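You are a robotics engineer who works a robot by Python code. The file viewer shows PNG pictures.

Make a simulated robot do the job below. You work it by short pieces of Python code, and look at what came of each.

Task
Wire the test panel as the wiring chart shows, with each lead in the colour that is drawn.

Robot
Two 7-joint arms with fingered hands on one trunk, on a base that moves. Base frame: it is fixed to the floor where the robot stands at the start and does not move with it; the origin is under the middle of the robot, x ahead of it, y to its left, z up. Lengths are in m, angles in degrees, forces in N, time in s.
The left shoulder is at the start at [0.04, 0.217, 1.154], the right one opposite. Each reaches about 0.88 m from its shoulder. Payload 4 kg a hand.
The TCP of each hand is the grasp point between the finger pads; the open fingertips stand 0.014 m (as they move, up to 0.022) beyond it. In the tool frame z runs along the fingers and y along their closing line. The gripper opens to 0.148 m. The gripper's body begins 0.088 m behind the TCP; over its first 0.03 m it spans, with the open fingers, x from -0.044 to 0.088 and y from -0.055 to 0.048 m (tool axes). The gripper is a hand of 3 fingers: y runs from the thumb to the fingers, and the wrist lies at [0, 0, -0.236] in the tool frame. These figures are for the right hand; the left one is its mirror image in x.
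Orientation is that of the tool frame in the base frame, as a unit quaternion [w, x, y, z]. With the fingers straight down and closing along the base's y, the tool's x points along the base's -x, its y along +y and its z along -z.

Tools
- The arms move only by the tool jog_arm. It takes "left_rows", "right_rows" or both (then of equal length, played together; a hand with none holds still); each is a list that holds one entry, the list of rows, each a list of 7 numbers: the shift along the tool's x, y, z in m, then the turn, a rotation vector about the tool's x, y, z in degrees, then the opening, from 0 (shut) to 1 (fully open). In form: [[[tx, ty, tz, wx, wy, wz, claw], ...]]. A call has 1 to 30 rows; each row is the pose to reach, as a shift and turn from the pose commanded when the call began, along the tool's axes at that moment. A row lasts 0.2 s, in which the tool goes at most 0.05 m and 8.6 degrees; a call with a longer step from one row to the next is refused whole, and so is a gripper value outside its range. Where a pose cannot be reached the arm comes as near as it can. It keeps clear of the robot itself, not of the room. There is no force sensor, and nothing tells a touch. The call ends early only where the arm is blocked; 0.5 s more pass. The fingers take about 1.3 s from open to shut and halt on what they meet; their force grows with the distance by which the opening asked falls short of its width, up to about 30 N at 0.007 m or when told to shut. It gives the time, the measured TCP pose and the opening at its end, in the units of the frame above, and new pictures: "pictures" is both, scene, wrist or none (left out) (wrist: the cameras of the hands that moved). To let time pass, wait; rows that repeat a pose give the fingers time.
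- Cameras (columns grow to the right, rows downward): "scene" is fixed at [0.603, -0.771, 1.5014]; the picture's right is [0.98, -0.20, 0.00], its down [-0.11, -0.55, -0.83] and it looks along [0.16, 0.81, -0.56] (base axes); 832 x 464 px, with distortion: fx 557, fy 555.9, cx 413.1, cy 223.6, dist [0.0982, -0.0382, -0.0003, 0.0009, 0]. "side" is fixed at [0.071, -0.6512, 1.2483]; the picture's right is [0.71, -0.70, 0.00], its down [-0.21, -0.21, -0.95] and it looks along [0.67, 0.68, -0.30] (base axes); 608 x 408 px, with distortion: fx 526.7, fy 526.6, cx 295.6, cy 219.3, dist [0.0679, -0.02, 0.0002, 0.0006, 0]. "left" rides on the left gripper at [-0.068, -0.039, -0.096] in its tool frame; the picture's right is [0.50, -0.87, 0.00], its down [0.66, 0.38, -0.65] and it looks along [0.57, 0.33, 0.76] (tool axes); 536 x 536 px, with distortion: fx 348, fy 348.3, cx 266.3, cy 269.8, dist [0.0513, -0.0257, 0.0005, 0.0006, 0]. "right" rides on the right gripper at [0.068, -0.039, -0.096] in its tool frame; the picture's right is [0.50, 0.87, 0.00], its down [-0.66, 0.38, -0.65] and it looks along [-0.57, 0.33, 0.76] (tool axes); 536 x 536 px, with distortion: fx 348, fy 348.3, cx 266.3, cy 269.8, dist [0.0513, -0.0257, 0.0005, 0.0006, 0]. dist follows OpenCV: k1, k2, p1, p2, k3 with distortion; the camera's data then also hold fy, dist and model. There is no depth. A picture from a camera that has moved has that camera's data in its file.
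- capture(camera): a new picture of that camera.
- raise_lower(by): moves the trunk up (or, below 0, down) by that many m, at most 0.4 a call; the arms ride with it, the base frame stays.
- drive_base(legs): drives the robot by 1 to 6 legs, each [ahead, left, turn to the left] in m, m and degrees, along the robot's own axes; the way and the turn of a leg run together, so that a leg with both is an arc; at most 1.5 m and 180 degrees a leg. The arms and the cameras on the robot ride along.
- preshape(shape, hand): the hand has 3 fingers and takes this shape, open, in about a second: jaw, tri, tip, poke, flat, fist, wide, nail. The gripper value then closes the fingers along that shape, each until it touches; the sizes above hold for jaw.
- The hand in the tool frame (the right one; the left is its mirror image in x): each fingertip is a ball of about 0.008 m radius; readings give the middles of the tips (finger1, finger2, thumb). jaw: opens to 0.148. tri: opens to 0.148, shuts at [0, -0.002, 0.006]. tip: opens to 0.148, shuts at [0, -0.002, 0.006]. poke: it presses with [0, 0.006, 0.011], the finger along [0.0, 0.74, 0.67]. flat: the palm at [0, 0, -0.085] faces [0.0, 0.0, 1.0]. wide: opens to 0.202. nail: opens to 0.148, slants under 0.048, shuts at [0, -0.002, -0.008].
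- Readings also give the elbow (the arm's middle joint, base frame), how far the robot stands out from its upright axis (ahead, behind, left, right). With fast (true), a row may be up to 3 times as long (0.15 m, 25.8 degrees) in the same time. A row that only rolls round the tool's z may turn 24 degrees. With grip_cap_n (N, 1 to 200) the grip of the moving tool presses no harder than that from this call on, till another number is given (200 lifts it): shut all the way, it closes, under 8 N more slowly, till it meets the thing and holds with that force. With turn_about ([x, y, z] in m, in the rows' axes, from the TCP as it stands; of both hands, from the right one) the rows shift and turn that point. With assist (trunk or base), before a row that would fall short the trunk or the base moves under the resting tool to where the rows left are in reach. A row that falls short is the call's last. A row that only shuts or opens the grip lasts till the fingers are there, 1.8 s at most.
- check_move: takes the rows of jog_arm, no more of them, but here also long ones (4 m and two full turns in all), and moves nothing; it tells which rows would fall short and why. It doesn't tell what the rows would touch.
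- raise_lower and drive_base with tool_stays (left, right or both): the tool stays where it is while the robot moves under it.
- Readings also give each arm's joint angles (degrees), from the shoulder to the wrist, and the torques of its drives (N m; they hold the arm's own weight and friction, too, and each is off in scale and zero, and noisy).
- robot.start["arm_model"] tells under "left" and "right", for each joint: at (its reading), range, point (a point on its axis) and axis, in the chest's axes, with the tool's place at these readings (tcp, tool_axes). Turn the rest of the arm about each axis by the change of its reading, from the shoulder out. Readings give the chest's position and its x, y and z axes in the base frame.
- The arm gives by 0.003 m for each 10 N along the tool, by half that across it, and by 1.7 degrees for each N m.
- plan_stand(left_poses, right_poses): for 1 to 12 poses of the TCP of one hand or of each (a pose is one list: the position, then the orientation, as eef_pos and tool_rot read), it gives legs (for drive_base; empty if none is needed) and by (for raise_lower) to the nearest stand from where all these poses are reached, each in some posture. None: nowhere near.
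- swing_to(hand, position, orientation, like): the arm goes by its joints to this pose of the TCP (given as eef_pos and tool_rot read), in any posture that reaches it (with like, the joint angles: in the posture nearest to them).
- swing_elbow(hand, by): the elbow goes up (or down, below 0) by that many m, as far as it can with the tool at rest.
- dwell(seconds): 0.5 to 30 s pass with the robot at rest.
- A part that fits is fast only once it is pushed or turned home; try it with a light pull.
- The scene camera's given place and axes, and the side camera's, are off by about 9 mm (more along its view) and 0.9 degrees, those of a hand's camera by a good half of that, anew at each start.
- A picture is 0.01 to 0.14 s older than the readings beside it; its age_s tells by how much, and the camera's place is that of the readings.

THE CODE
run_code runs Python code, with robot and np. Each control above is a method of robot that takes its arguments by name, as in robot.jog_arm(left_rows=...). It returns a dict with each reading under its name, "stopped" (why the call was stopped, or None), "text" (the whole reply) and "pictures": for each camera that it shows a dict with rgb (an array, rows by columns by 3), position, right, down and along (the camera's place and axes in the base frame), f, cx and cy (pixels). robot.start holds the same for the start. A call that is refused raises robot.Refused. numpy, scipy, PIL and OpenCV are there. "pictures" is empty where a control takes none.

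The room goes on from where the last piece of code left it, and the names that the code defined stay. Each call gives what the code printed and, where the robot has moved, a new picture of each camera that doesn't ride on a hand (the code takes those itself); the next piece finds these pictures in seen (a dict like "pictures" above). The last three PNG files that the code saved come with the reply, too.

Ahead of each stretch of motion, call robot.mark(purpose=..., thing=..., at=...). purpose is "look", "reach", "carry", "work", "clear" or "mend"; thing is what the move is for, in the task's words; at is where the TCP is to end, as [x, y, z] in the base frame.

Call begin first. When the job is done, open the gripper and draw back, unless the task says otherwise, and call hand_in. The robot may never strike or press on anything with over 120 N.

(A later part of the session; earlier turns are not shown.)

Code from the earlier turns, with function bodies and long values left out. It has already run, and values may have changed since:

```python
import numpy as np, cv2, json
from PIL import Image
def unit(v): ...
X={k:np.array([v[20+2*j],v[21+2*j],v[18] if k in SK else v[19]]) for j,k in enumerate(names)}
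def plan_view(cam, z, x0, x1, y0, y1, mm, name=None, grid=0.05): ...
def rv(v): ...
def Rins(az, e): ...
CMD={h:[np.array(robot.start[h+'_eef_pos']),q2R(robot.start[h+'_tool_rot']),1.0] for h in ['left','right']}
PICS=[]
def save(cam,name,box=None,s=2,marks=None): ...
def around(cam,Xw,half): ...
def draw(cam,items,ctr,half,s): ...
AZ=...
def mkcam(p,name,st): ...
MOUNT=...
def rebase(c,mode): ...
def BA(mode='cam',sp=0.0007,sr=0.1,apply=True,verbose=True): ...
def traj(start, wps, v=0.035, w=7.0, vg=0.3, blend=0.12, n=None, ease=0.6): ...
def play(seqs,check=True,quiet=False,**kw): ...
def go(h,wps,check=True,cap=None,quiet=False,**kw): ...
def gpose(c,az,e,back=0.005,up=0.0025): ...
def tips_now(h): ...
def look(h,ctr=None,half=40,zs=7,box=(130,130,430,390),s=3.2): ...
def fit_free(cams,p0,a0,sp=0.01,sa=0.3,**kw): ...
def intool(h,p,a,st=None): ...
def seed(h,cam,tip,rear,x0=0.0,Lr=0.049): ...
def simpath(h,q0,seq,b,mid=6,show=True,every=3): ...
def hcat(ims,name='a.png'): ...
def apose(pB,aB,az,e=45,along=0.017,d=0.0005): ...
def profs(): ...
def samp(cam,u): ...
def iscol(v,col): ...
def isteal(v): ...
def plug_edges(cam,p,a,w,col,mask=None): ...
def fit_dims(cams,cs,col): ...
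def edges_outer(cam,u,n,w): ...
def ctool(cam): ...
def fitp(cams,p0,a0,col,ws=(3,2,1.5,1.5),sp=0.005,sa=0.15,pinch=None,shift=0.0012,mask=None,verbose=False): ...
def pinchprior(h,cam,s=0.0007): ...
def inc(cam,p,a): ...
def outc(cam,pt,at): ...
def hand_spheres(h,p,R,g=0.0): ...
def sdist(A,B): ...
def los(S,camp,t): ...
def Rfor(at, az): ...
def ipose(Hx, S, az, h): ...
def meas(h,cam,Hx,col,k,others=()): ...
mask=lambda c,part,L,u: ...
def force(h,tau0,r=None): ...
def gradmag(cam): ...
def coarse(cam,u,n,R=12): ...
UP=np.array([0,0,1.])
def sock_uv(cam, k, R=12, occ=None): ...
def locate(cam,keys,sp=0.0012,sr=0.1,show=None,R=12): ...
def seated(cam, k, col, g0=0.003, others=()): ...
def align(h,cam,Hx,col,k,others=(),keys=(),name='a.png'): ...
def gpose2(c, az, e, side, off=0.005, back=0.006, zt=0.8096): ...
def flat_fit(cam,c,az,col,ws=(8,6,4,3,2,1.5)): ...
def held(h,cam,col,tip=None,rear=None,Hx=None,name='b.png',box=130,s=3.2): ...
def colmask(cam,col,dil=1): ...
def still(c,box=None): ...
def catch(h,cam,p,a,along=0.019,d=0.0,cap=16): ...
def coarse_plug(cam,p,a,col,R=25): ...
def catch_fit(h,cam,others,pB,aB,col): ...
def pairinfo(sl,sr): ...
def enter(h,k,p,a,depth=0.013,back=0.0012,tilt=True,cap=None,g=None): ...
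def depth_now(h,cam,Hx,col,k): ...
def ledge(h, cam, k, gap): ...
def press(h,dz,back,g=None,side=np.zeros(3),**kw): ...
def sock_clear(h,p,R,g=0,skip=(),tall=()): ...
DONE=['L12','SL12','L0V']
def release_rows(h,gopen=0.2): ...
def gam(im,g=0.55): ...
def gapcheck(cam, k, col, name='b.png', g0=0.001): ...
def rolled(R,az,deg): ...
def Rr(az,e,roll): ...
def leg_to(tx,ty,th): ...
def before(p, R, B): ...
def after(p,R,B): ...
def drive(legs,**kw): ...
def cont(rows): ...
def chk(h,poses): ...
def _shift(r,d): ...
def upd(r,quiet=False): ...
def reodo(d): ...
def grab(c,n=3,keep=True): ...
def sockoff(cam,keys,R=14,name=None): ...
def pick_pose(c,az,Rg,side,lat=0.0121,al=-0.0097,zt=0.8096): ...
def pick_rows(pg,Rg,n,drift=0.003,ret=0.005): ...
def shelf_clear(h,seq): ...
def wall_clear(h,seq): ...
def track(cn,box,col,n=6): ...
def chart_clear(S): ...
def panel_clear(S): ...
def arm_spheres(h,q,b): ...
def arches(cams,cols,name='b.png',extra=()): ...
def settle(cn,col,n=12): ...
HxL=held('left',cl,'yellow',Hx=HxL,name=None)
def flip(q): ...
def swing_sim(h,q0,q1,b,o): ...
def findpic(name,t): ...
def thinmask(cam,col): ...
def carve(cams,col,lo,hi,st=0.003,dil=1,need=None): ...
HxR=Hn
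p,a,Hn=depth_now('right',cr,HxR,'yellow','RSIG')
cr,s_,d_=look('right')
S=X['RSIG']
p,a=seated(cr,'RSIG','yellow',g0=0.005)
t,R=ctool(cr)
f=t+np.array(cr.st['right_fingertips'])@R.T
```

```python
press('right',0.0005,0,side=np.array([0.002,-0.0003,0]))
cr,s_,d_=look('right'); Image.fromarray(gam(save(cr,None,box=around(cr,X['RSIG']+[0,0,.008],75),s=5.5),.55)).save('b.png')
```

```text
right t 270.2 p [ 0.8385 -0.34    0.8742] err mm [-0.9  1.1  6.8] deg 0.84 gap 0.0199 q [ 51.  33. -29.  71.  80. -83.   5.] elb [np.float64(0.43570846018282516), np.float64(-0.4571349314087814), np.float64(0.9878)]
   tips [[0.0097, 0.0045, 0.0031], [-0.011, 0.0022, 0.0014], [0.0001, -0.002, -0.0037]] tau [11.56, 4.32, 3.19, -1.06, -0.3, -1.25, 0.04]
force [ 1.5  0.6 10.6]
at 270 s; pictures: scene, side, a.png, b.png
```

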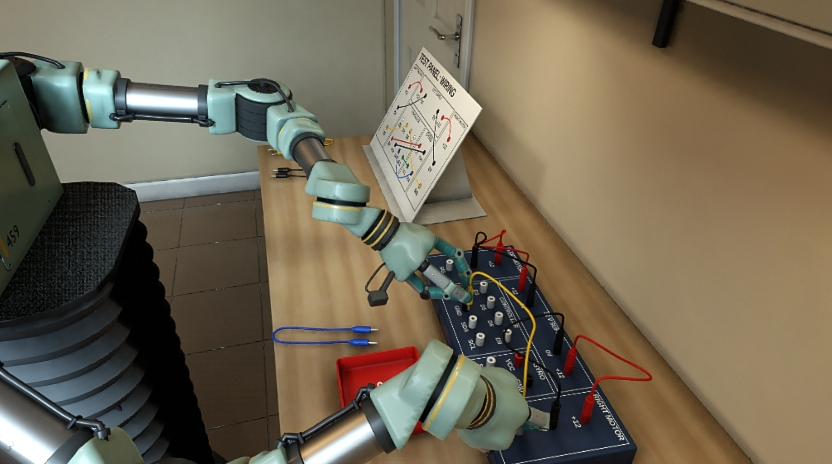

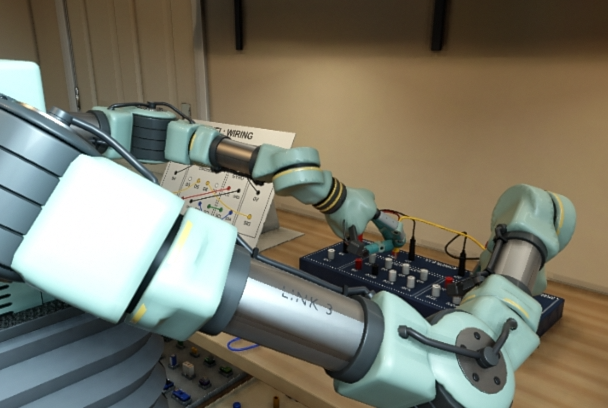

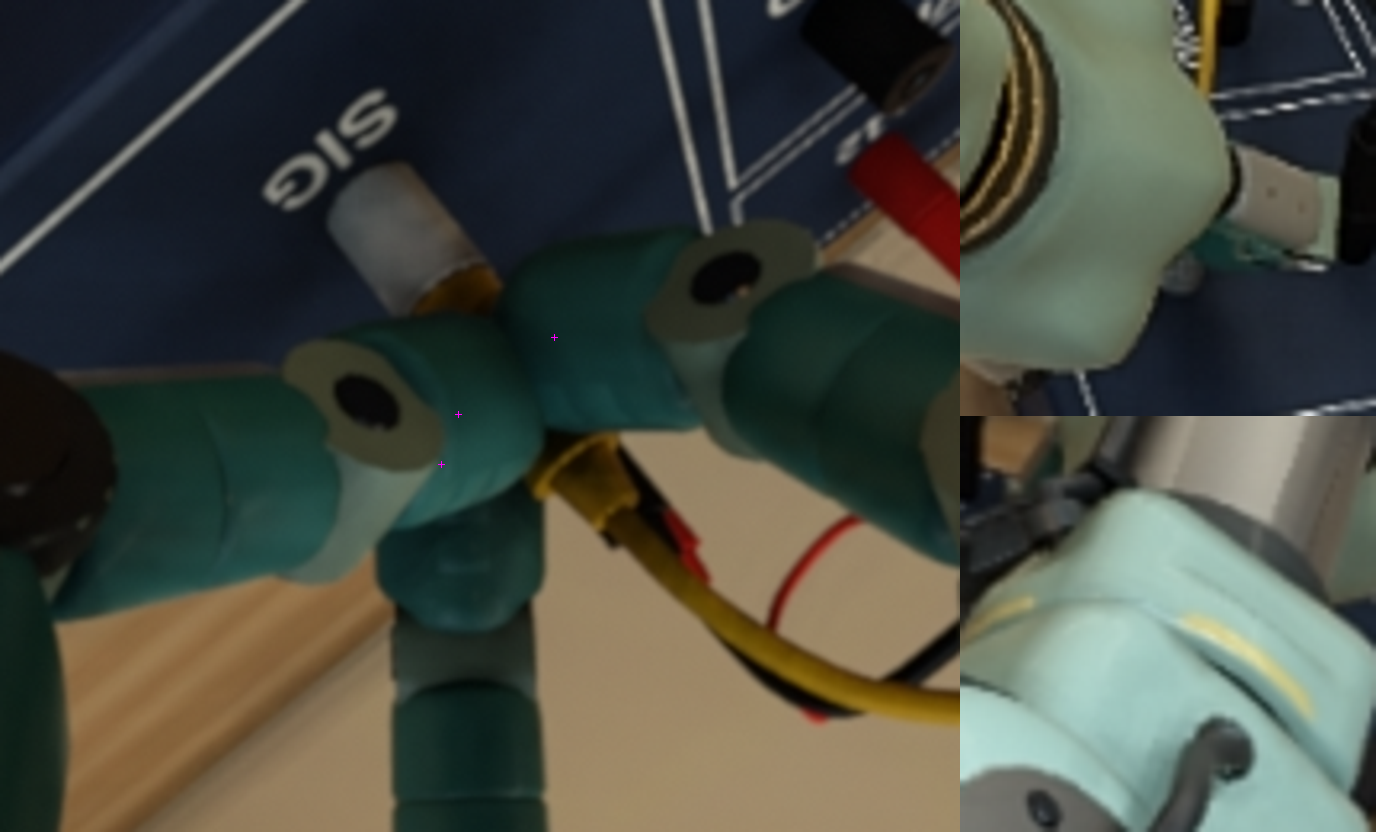

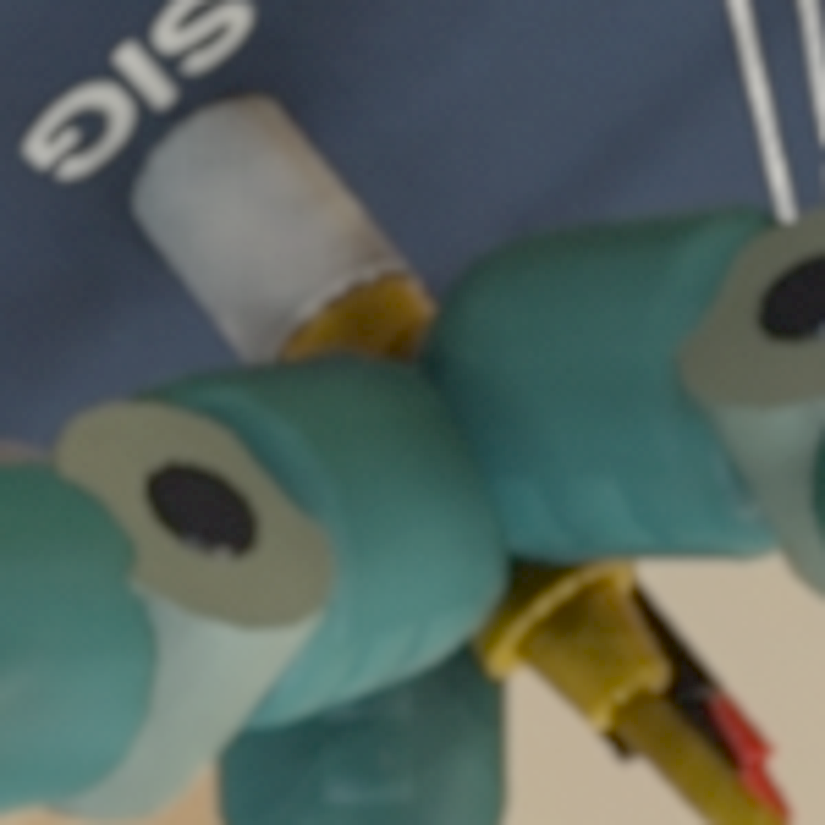

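```python
DONE.append('RSIG')
cl=grab('left'); HxL=held('left',cl,'yellow',Hx=HxL,name='c.png'); oL=sockoff(cl,['SDA','SCL','D9','D6'],R=10)
rows,bk=release_rows('right'); p1,R1,g1=rows[-1]
sr=rows+traj(rows[-1],[(p1+bk*0.035+[0,0,.025],R1,0.22),(np.array([0.73,-0.35,0.98]),Rins(34,46),0.28),(np.array([0.68,-0.27,1.02]),Rins(38,45),0.28)],v=0.035)
pl,Rl=ipose(HxL,X['D6']+oL,-21,0.014)
sl=traj(tuple(CMD['left']),[(pl+[-0.025,0.002,0.008],Rl,0),(pl,Rl,0)],n=7); sl=[tuple(CMD['left'])]*6+sl; sl+=[sl[-1]]*(len(sr)-len(sl)); pairinfo(sl,sr); print(len(sr))
robot.mark(purpose='clear',thing='yellow plug in right motor SIG',at=[float(v) for v in sr[5][0]])
play({'right':sr[:6]},check=False,quiet=True); c1=grab('right',1)
robot.mark(purpose='carry',thing='yellow lead to D6',at=[float(v) for v in pl])
play({'right':sr[6:],'left':sl[6:]})
cl,s_,d_=look('left'); locate(s_,['D6'],sp=0.0008,sr=0.02,R=3)
p,a,Hn=align('left',cl,HxL,'yellow','D6',others=(s_,),name='b.png')
Image.fromarray(gam(save(c1,None,box=around(c1,X['RSIG']+[0,0,.01],70),s=5),.55)).save('c.png')
```

```text
world [ 0.8251 -0.1441  0.9066] [-0.034 -0.015 -0.999] | in hand [ -0.3 -11.1  18.5] [-0.05  -0.811  0.583] theta 54 pinch above shoulder 20.3 axis beyond tips 5.7
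sockoff {'SDA': [-3.0, 0.5], 'SCL': [-2.7, 1.4], 'D9': [-4.6, 1.2], 'D6': [-4.6, 0.1]}
hand gap 0.109 span [0.21, 0.2, 0.21, 0.22, 0.25, 0.25, 0.26]
13
right t 274.1 p [ 0.6785 -0.2684  1.0201] err mm [-1.5  1.6  0.1] deg 0.12 gap 0.0402 q [ 53.  50. -31. 120.  99. -99.  45.] elb [np.float64(0.3867084601828252), np.float64(-0.5415349314087814), np.float64(1.0336)]
   tips [[0.0243, 0.0148, 0.0059], [-0.0249, 0.014, 0.0053], [-0.0001, -0.0276, 0.0062]] tau [14.78, 4.15, 7.08, -0.82, -0.08, 0.19, 0.14]
left t 274.1 p [ 0.8735 -0.1256  0.9085] err mm [ 0.3  2.5 -1.3] deg 0.01 gap 0.0138 q [  80.    6.  -95.   66. -158.   52. -133.] elb [np.float64(0.5257084601828251), np.float64(0.16586506859121858), np.float64(1.0967)]
   tips [[-0.0095, 0.0027, 0.0035], [0.0104, 0.0014, 0.0032], [-0.0002, -0.0065, 0.0007]] tau [13.91, -1.36, 7.97, 0.1, -0.78, -0.37, 0.16]
locate [-0.1 -0.1  0. ] [ 0. -0. -0.] res [-0.  -0.1]
locate [-1.7 -1.2 -0. ] [ 0.01 -0.02 -0.01] res [-0.1 -0.1]
own  tip [-1.8  3.3 12.2] axis [ 0.034  0.029 -0.999]
  n [84, 15] sd mm [0.46 0.11 0.15] deg [0.7 0.2] nuis [-0.   -0.   -0.36 -0.32 -0.1  -0.17]
all  tip [-2.4  3.2 12.3] axis [ 0.037  0.029 -0.999]
in hand [ -0.1 -11.4  19. ] [-0.011 -0.798  0.603] theta 53 moved [ 0.1 -0.3  0.5] turned 2.6
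at 274 s; pictures: scene, side, a.png, b.png, c.png
```

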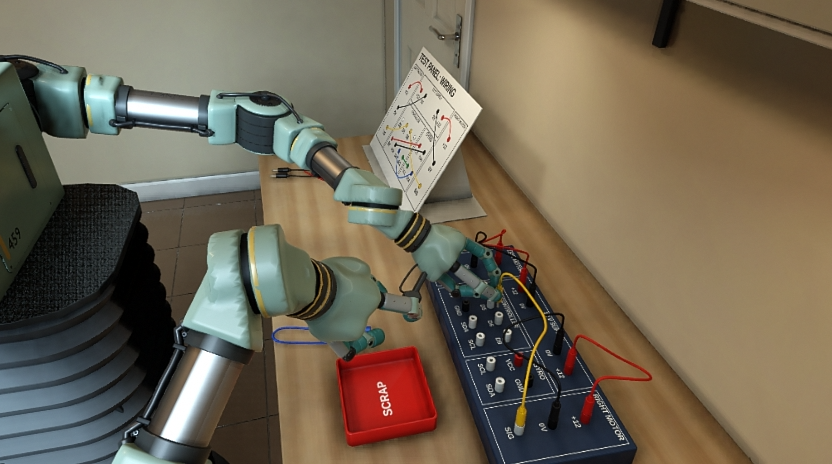

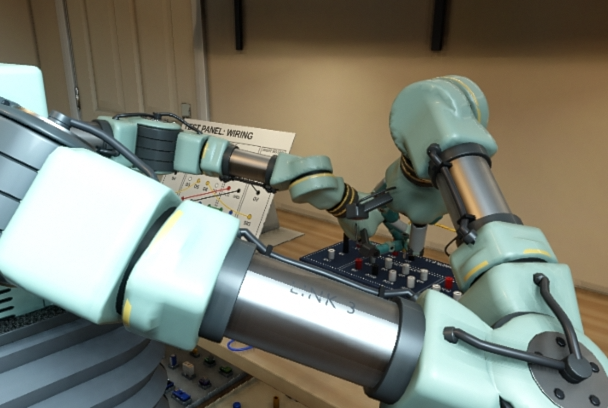

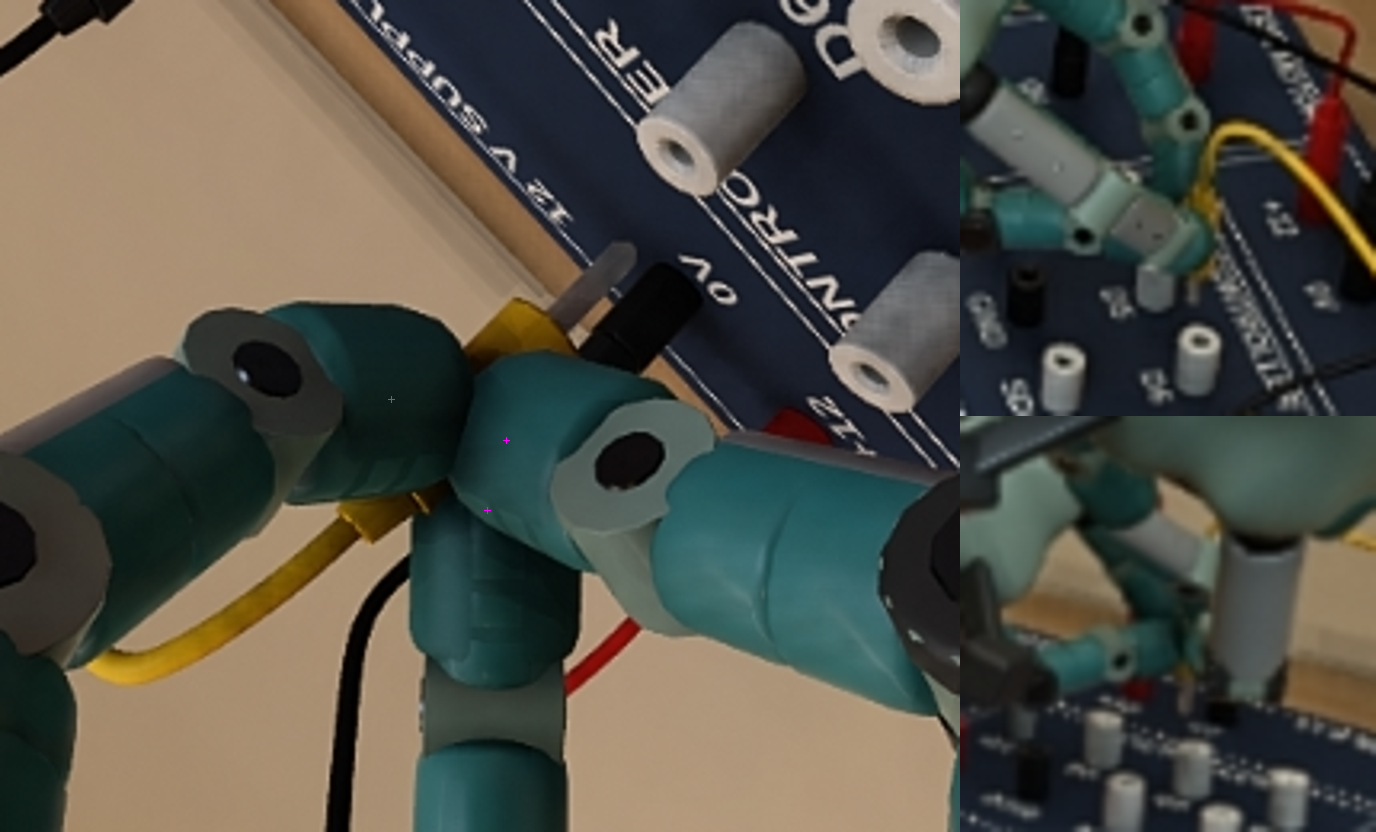

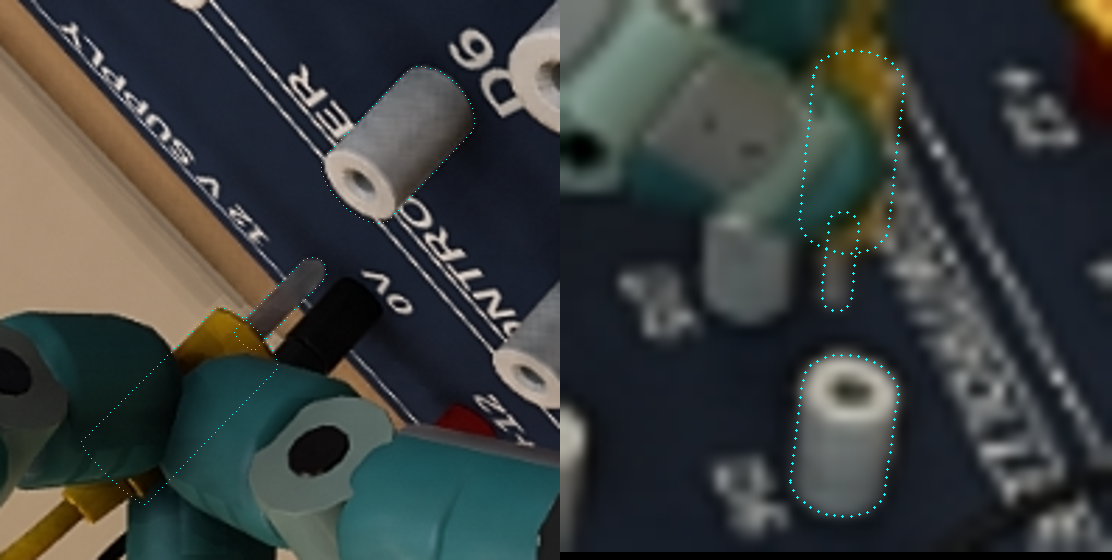

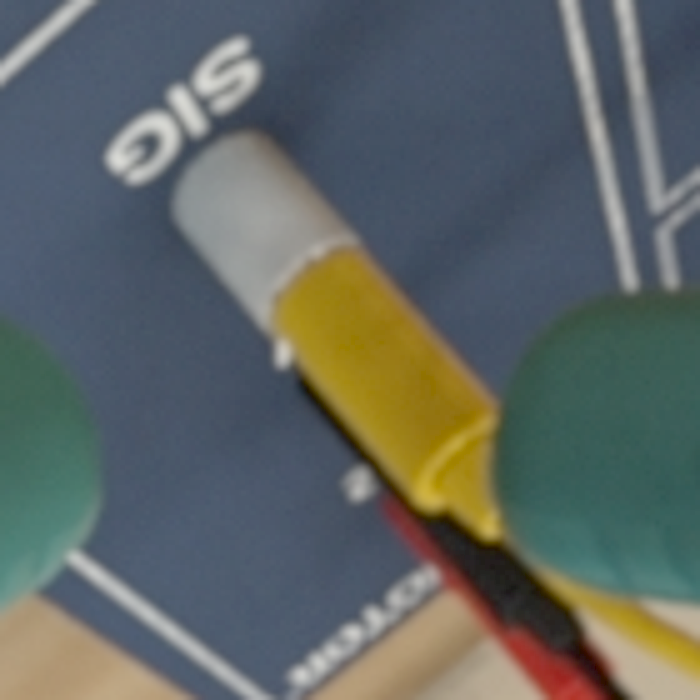

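```python
HxL=Hn; t,R=ctool(cl); M=rv(np.cross(a,-UP)); Rn=M@R; tipn=t+M@(p+.016*a-t); pf=t+(X['D6']-[0,0,.018]-tipn); print(sock_clear('left',pf,Rn,0,['D6'],DONE),np.degrees(np.arctan2(Rn[1,2],Rn[0,2])))
robot.mark(purpose='work',thing='yellow plug into D6',at=[float(v) for v in CMD['left'][0]-[0,0,.03]])
enter('left','D6',p,a,depth=0.013)
cl,s_,d_=look('left'); p,a,Hn=depth_now('left',cl,HxL,'yellow','D6')
hcat([gam(save(s_,None,box=(420,250,540,350),s=7),.7),gam(save(cl,None,s=1.3),.7)],'b.png')
```

```text
([(0.002, 'GND'), (0.0028, 'SDA')], 0.0129) -22.429235017440426
left t 276.1 p [ 0.8761 -0.1283  0.8856] err mm [0.2 0.5 0.9] deg 0.57 gap 0.0117 q [  78.    5.  -94.   61. -155.   48. -134.] elb [np.float64(0.5246084601828251), np.float64(0.16056506859121855), np.float64(1.0827)]
   tips [[-0.0104, 0.0024, 0.0038], [0.01, 0.0013, 0.0045], [-0.0006, -0.0048, 0.0012]] tau [12.07, -0.76, 5.76, 0.11, -0.13, -0.04, 0.13]
force [ 1.4 -0.4  3.3]
locate [-1.6 -0.6  0. ] [ 0.01 -0.02 -0.  ] res [-0.1 -0. ]
shoulder-sock [1.5 0.8 5.8] axis [ 0.018 -0.033 -0.999] slid [-0.4  1.   1.1]
at 276 s; pictures: scene, side, a.png, b.png
```

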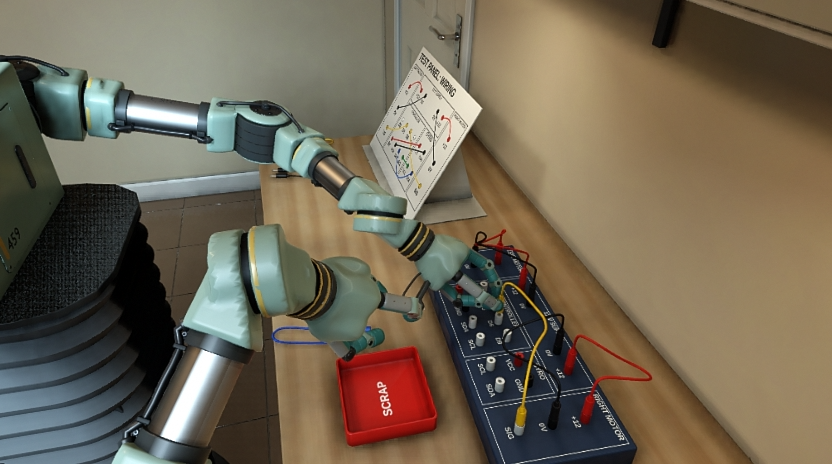

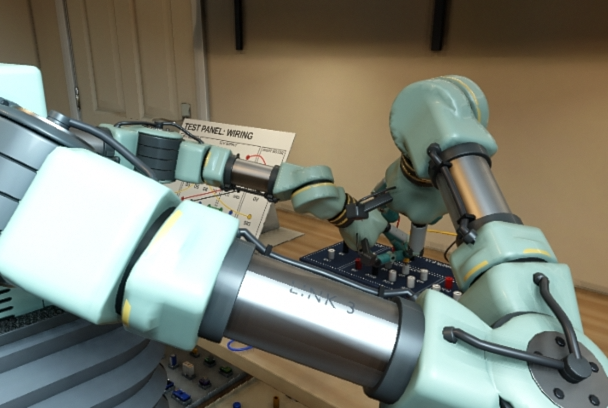

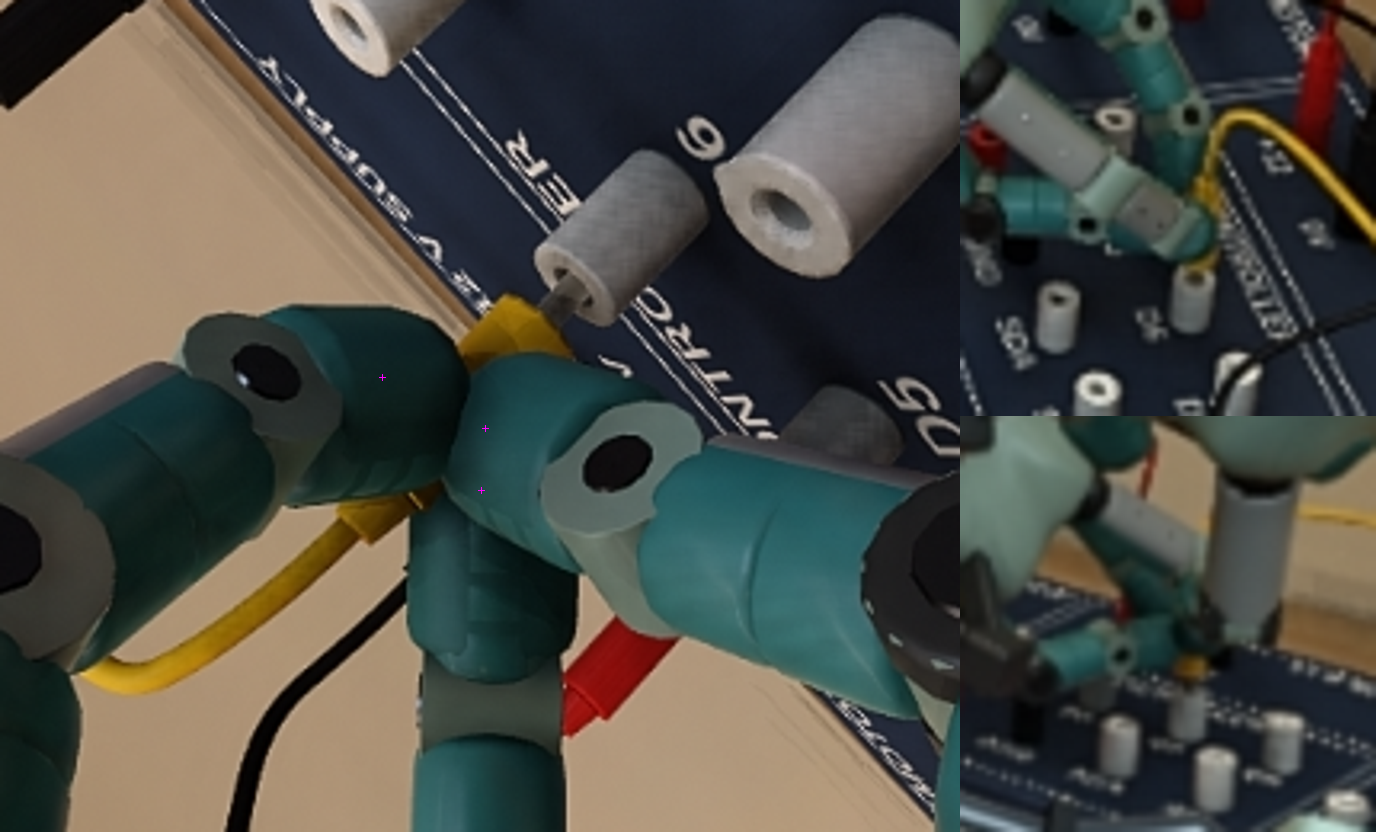

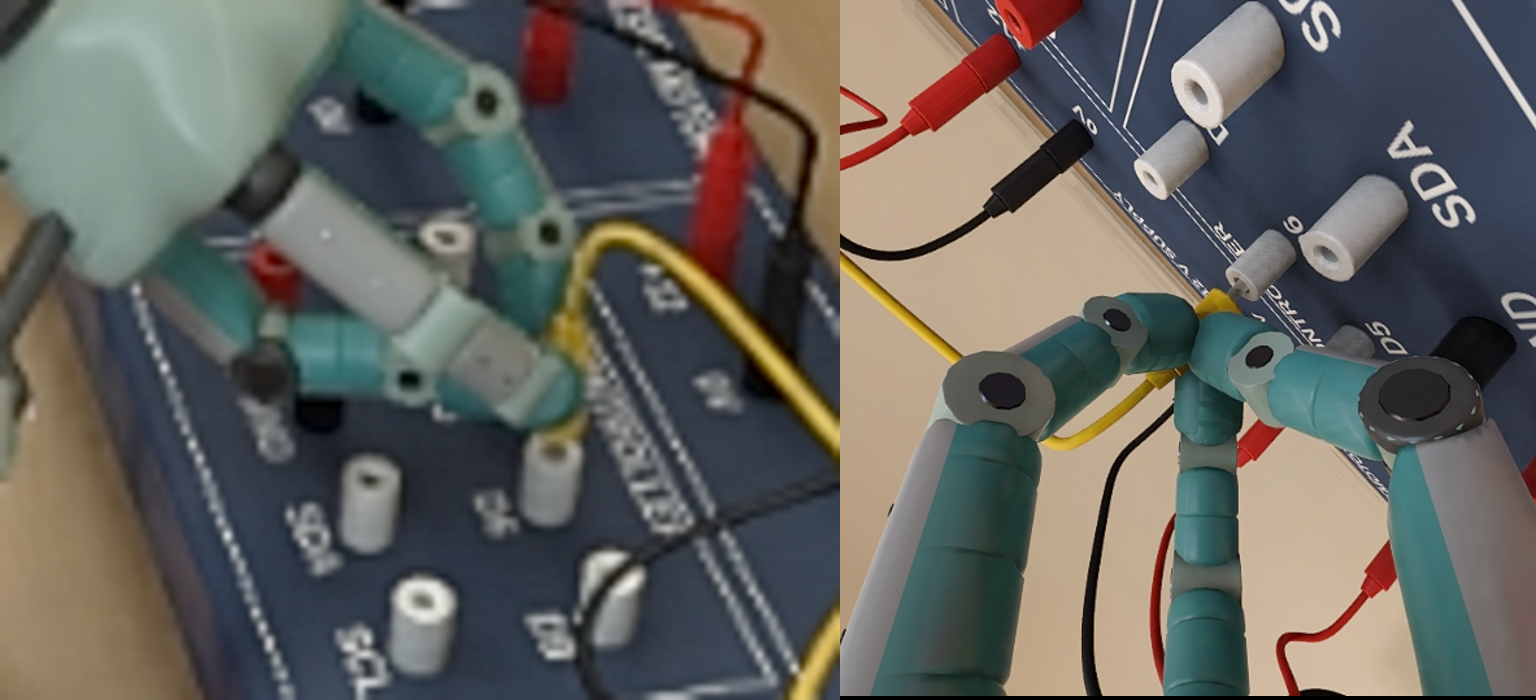

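```python
press('left',0.016,0.001,grip_cap_n=200)
cl,s_,d_=look('left'); hcat([gam(save(s_,None,box=(420,250,540,350),s=7),.7),gam(save(cl,None,box=around(cl,X['D6']+[0,0,.008],75),s=4.6),.6)],'b.png')
```

```text
left t 277.6 p [ 0.8759 -0.1258  0.8781] err mm [0.9 2.6 9.4] deg 1.16 gap 0.0115 q [  77.    4.  -94.   61. -157.   46. -133.] elb [np.float64(0.5216084601828251), np.float64(0.15846506859121856), np.float64(1.0721)]
   tips [[-0.0086, 0.0038, 0.0041], [0.0105, 0.0032, 0.0037], [0.0002, 0.0, -0.0015]] tau [6.0, -1.06, 0.83, 0.39, 2.14, 0.82, 0.2]
force [ 8.2 -0.8 12.2]
at 278 s; pictures: scene, side, a.png, b.png
```

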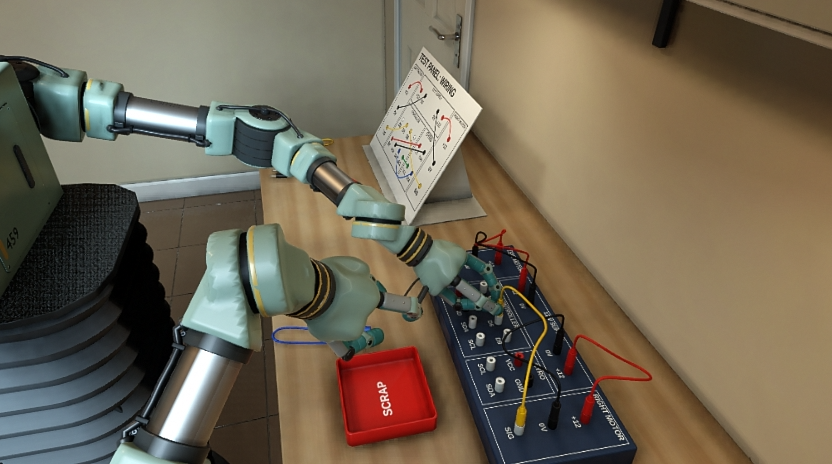

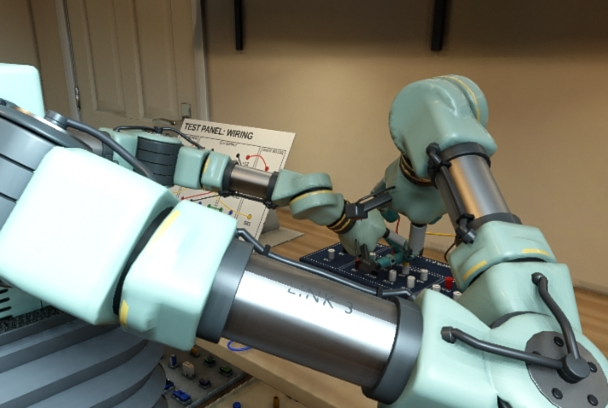

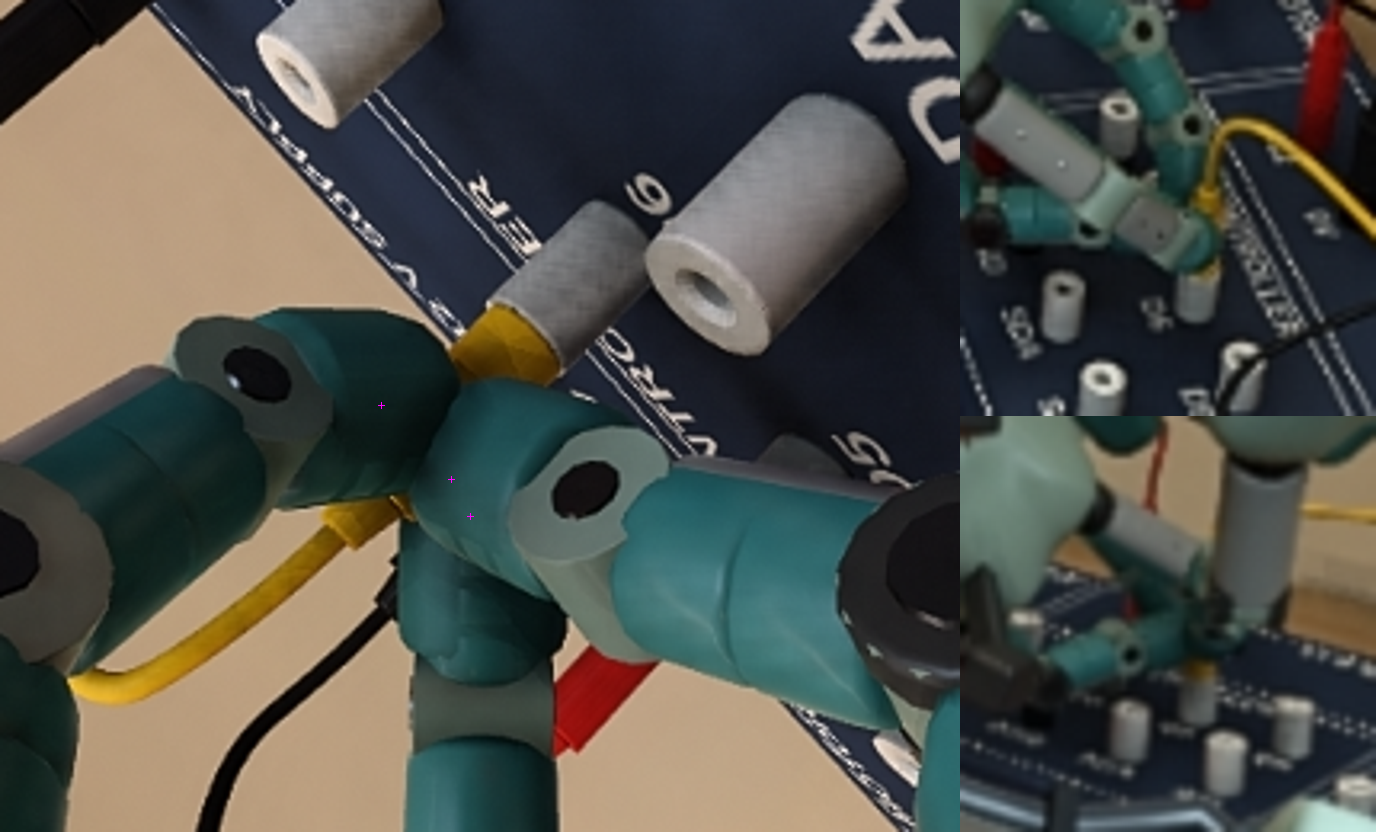

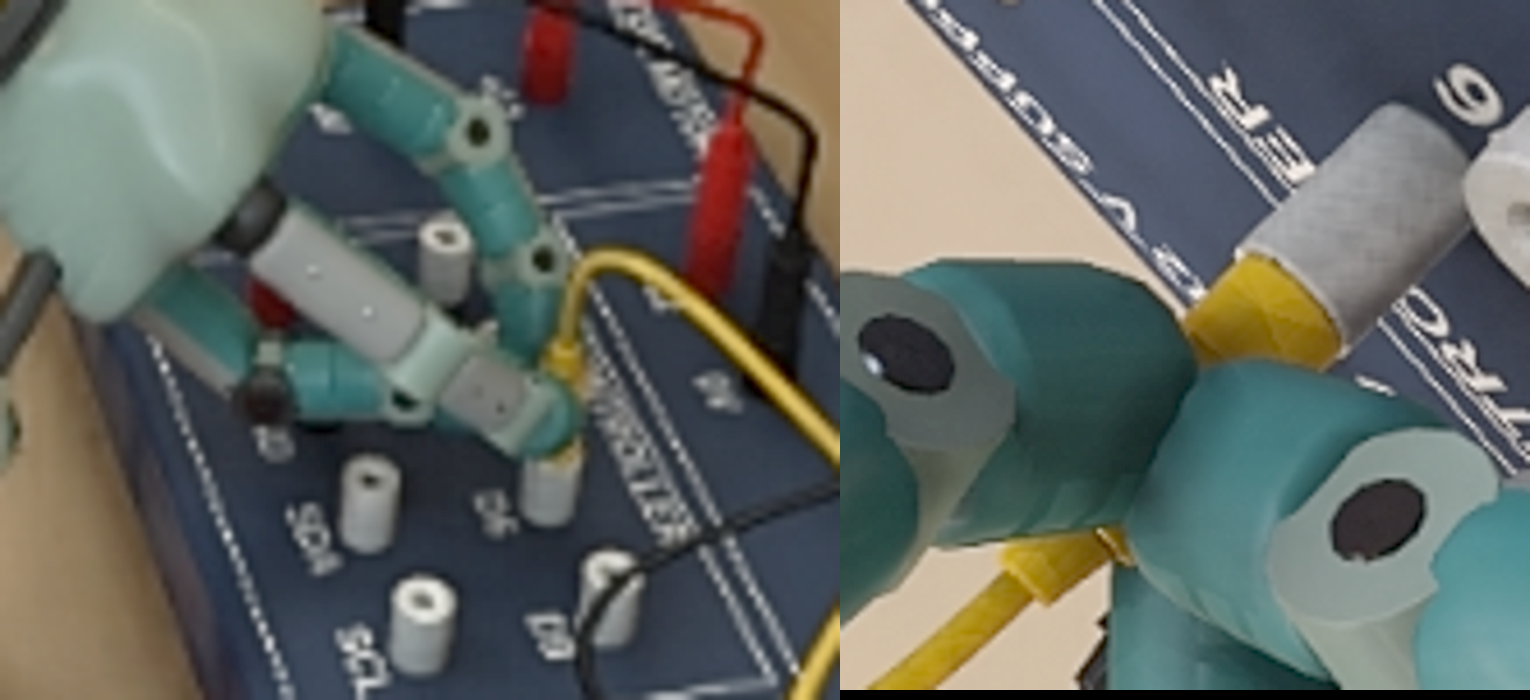

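```python
DONE.append('D6')
sc=[c for c in PICS if c.name=='scene' and abs(c.st['t']-141.0)<.2][-1]
im=np.mean([c.rgb.astype(float) for c in PICS if c.name=='scene' and (abs(c.st['t']-141.0)<.2 or abs(c.st['t']-238.6)<.2 or abs(c.st['t']-241.5)<.2 or abs(c.st['t']-142.7)<.2)],0).astype(np.uint8)
import copy; sM=copy.copy(sc); sM.rgb=im
if hasattr(sM,'_lab'): del sM._lab
save(sM,'a.png',box=(250,125,380,205),s=11)
plan_view(sM,0.803,0.44,0.80,0.36,0.74,0.45,'b.png',grid=0.02)
print([(c.id,c.name,c.st['t'],c.p.round(2).tolist()) for c in PICS if c.name in MOUNT and 0<c.proj(np.array([0.6,0.52,0.8]))[0]<536 and 0<c.proj(np.array([0.6,0.52,0.8]))[1]<536 and unit(np.array([0.6,0.52,0.8])-c.p)@c.R[:,2]>0.7])
print({k:(X[k].round(3).tolist(),round(AZ[k])) for k in ['Y1a','Y1b','K1a','K1b','Ga','Gb','R1a','R1b','Ba','Bb']})
```

```text
[(0, 'left', 2.7, [0.68, 0.53, 1.13]), (1, 'right', 2.7, [0.54, 0.06, 1.22]), (2, 'left', 7.8, [0.73, 0.25, 1.03]), (7, 'right', 0.0, [0.32, -0.06, 1.21]), (24, 'left', 18.0, [0.73, 0.24, 1.07]), (87, 'left', 64.1, [0.61, 0.26, 1.0])]
{'Y1a': ([0.522, 0.656, 0.806], 196), 'Y1b': ([0.53, 0.627, 0.806], 200), 'K1a': ([0.533, 0.527, 0.806], 179), 'K1b': ([0.53, 0.498, 0.806], 177), 'Ga': ([0.592, 0.601, 0.806], 100), 'Gb': ([0.625, 0.612, 0.806], 100), 'R1a': ([0.701, 0.442, 0.806], -62), 'R1b': ([0.679, 0.42, 0.806], -52), 'Ba': ([0.664, -0.074, 0.806], -6), 'Bb': ([0.657, -0.103, 0.806], -6)}
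at 278 s; pictures: a.png, b.png
```

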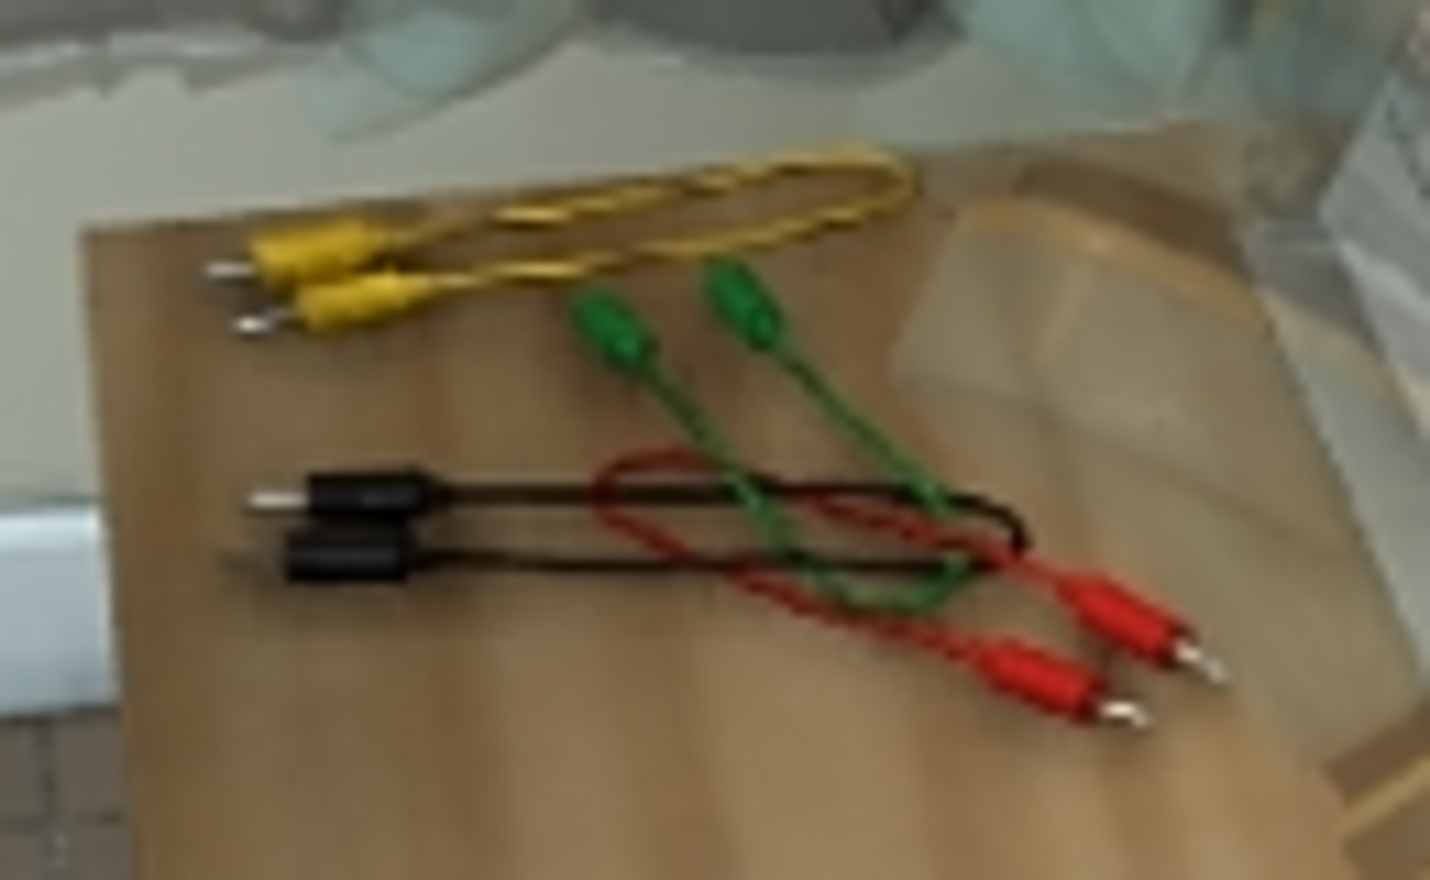

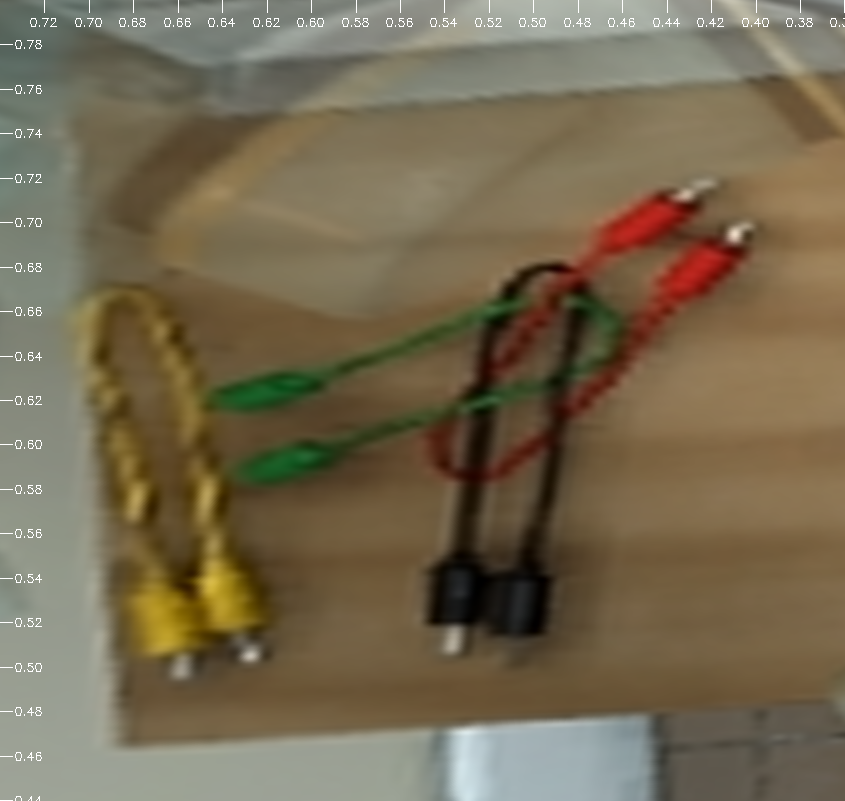

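```python
import inspect, os
import ast,re
SRC={}
for i in range(1,36):
    t=open(f'lib{i}.py').read()
    try:
        tr=ast.parse(t)
    except Exception as e:
        print(i,e); continue
    for n in tr.body:
        if isinstance(n,ast.FunctionDef):
            SRC[n.name]=(i,ast.get_source_segment(t,n))
print({k:v[0] for k,v in SRC.items()})
print(sum(len(v[1]) for v in SRC.values()))
allsrc='\n\n'.join(f'# lib{v[0]}\n'+v[1] for v in SRC.values())
open('allsrc.txt','w').write(allsrc)
print(os.getcwd(), len(allsrc.splitlines()))
```

```text
{'rv': 1, 'Rz': 1, '_rod': 1, 'chest': 1, 'fk': 1, 'ik': 1, 'iks': 1, 'Rpick': 1, 'Rins': 1, 'pose': 2, 'base': 2, 'row': 2, 'slerp': 2, 'ang': 2, 'chk': 29, 'margin': 3, 'best': 3, 'upd': 30, 'sync': 4, 'status': 4, 'drive': 28, 'grab': 30, 'save': 4, 'around': 4, 'tips': 4, 'jpath': 5, 'swing': 5, 'Q': 5, 'bnow': 5, 'frame': 6, 'contour': 6, 'inside': 6, 'lab': 6, 'edges': 6, 'profs': 13, 'teal': 6, 'fit': 6, 'dirv': 6, 'fit_flat': 6, 'fit_sock': 6, 'draw': 6, 'tile': 6, 'plugitem': 6, 'obs_plug': 7, 'obs_sock': 7, 'fit_tip': 7, 'rebase': 8, 'BA': 8, 'traj': 9, 'play': 9, 'go': 9, 'gpose': 9, 'fit_free': 10, 'intool': 10, 'seed': 11, 'simpath': 12, 'samp': 13, 'iscol': 13, 'isteal': 13, 'plug_edges': 13, 'fit_dims': 13, 'edges_outer': 14, 'ctool': 14, 'fitp': 24, 'pinchprior': 14, 'inc': 14, 'outc': 14, 'hand_spheres': 33, 'sdist': 14, 'los': 14, 'Rfor': 14, 'ipose': 15, 'sock_clear': 15, 'locate': 17, 'gradmag': 17, 'coarse': 17, 'sock_uv': 17, 'seated': 17, 'align': 18, 'gpose2': 19, 'flat_fit': 20, 'colmask': 21, 'carve': 35, 'catch_fit': 23, 'catch': 22, 'coarse_plug': 23, 'enter': 32, 'depth_now': 25, 'ledge': 25, 'press': 25, 'release_rows': 26, 'gam': 27, 'gapcheck': 27, 'Rr': 28, 'leg_to': 28, 'before': 28, 'after':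 28, 'cont': 29, '_shift': 30, 'reodo': 30, 'sockoff': 30, 'pick_pose': 31, 'pick_rows': 31, 'shelf_clear': 31, 'wall_clear': 31, 'arches': 34, 'thinmask': 35}
41273
/workdir/runs/start0 859
at 278 s; pictures: none, as the robot has not moved
```

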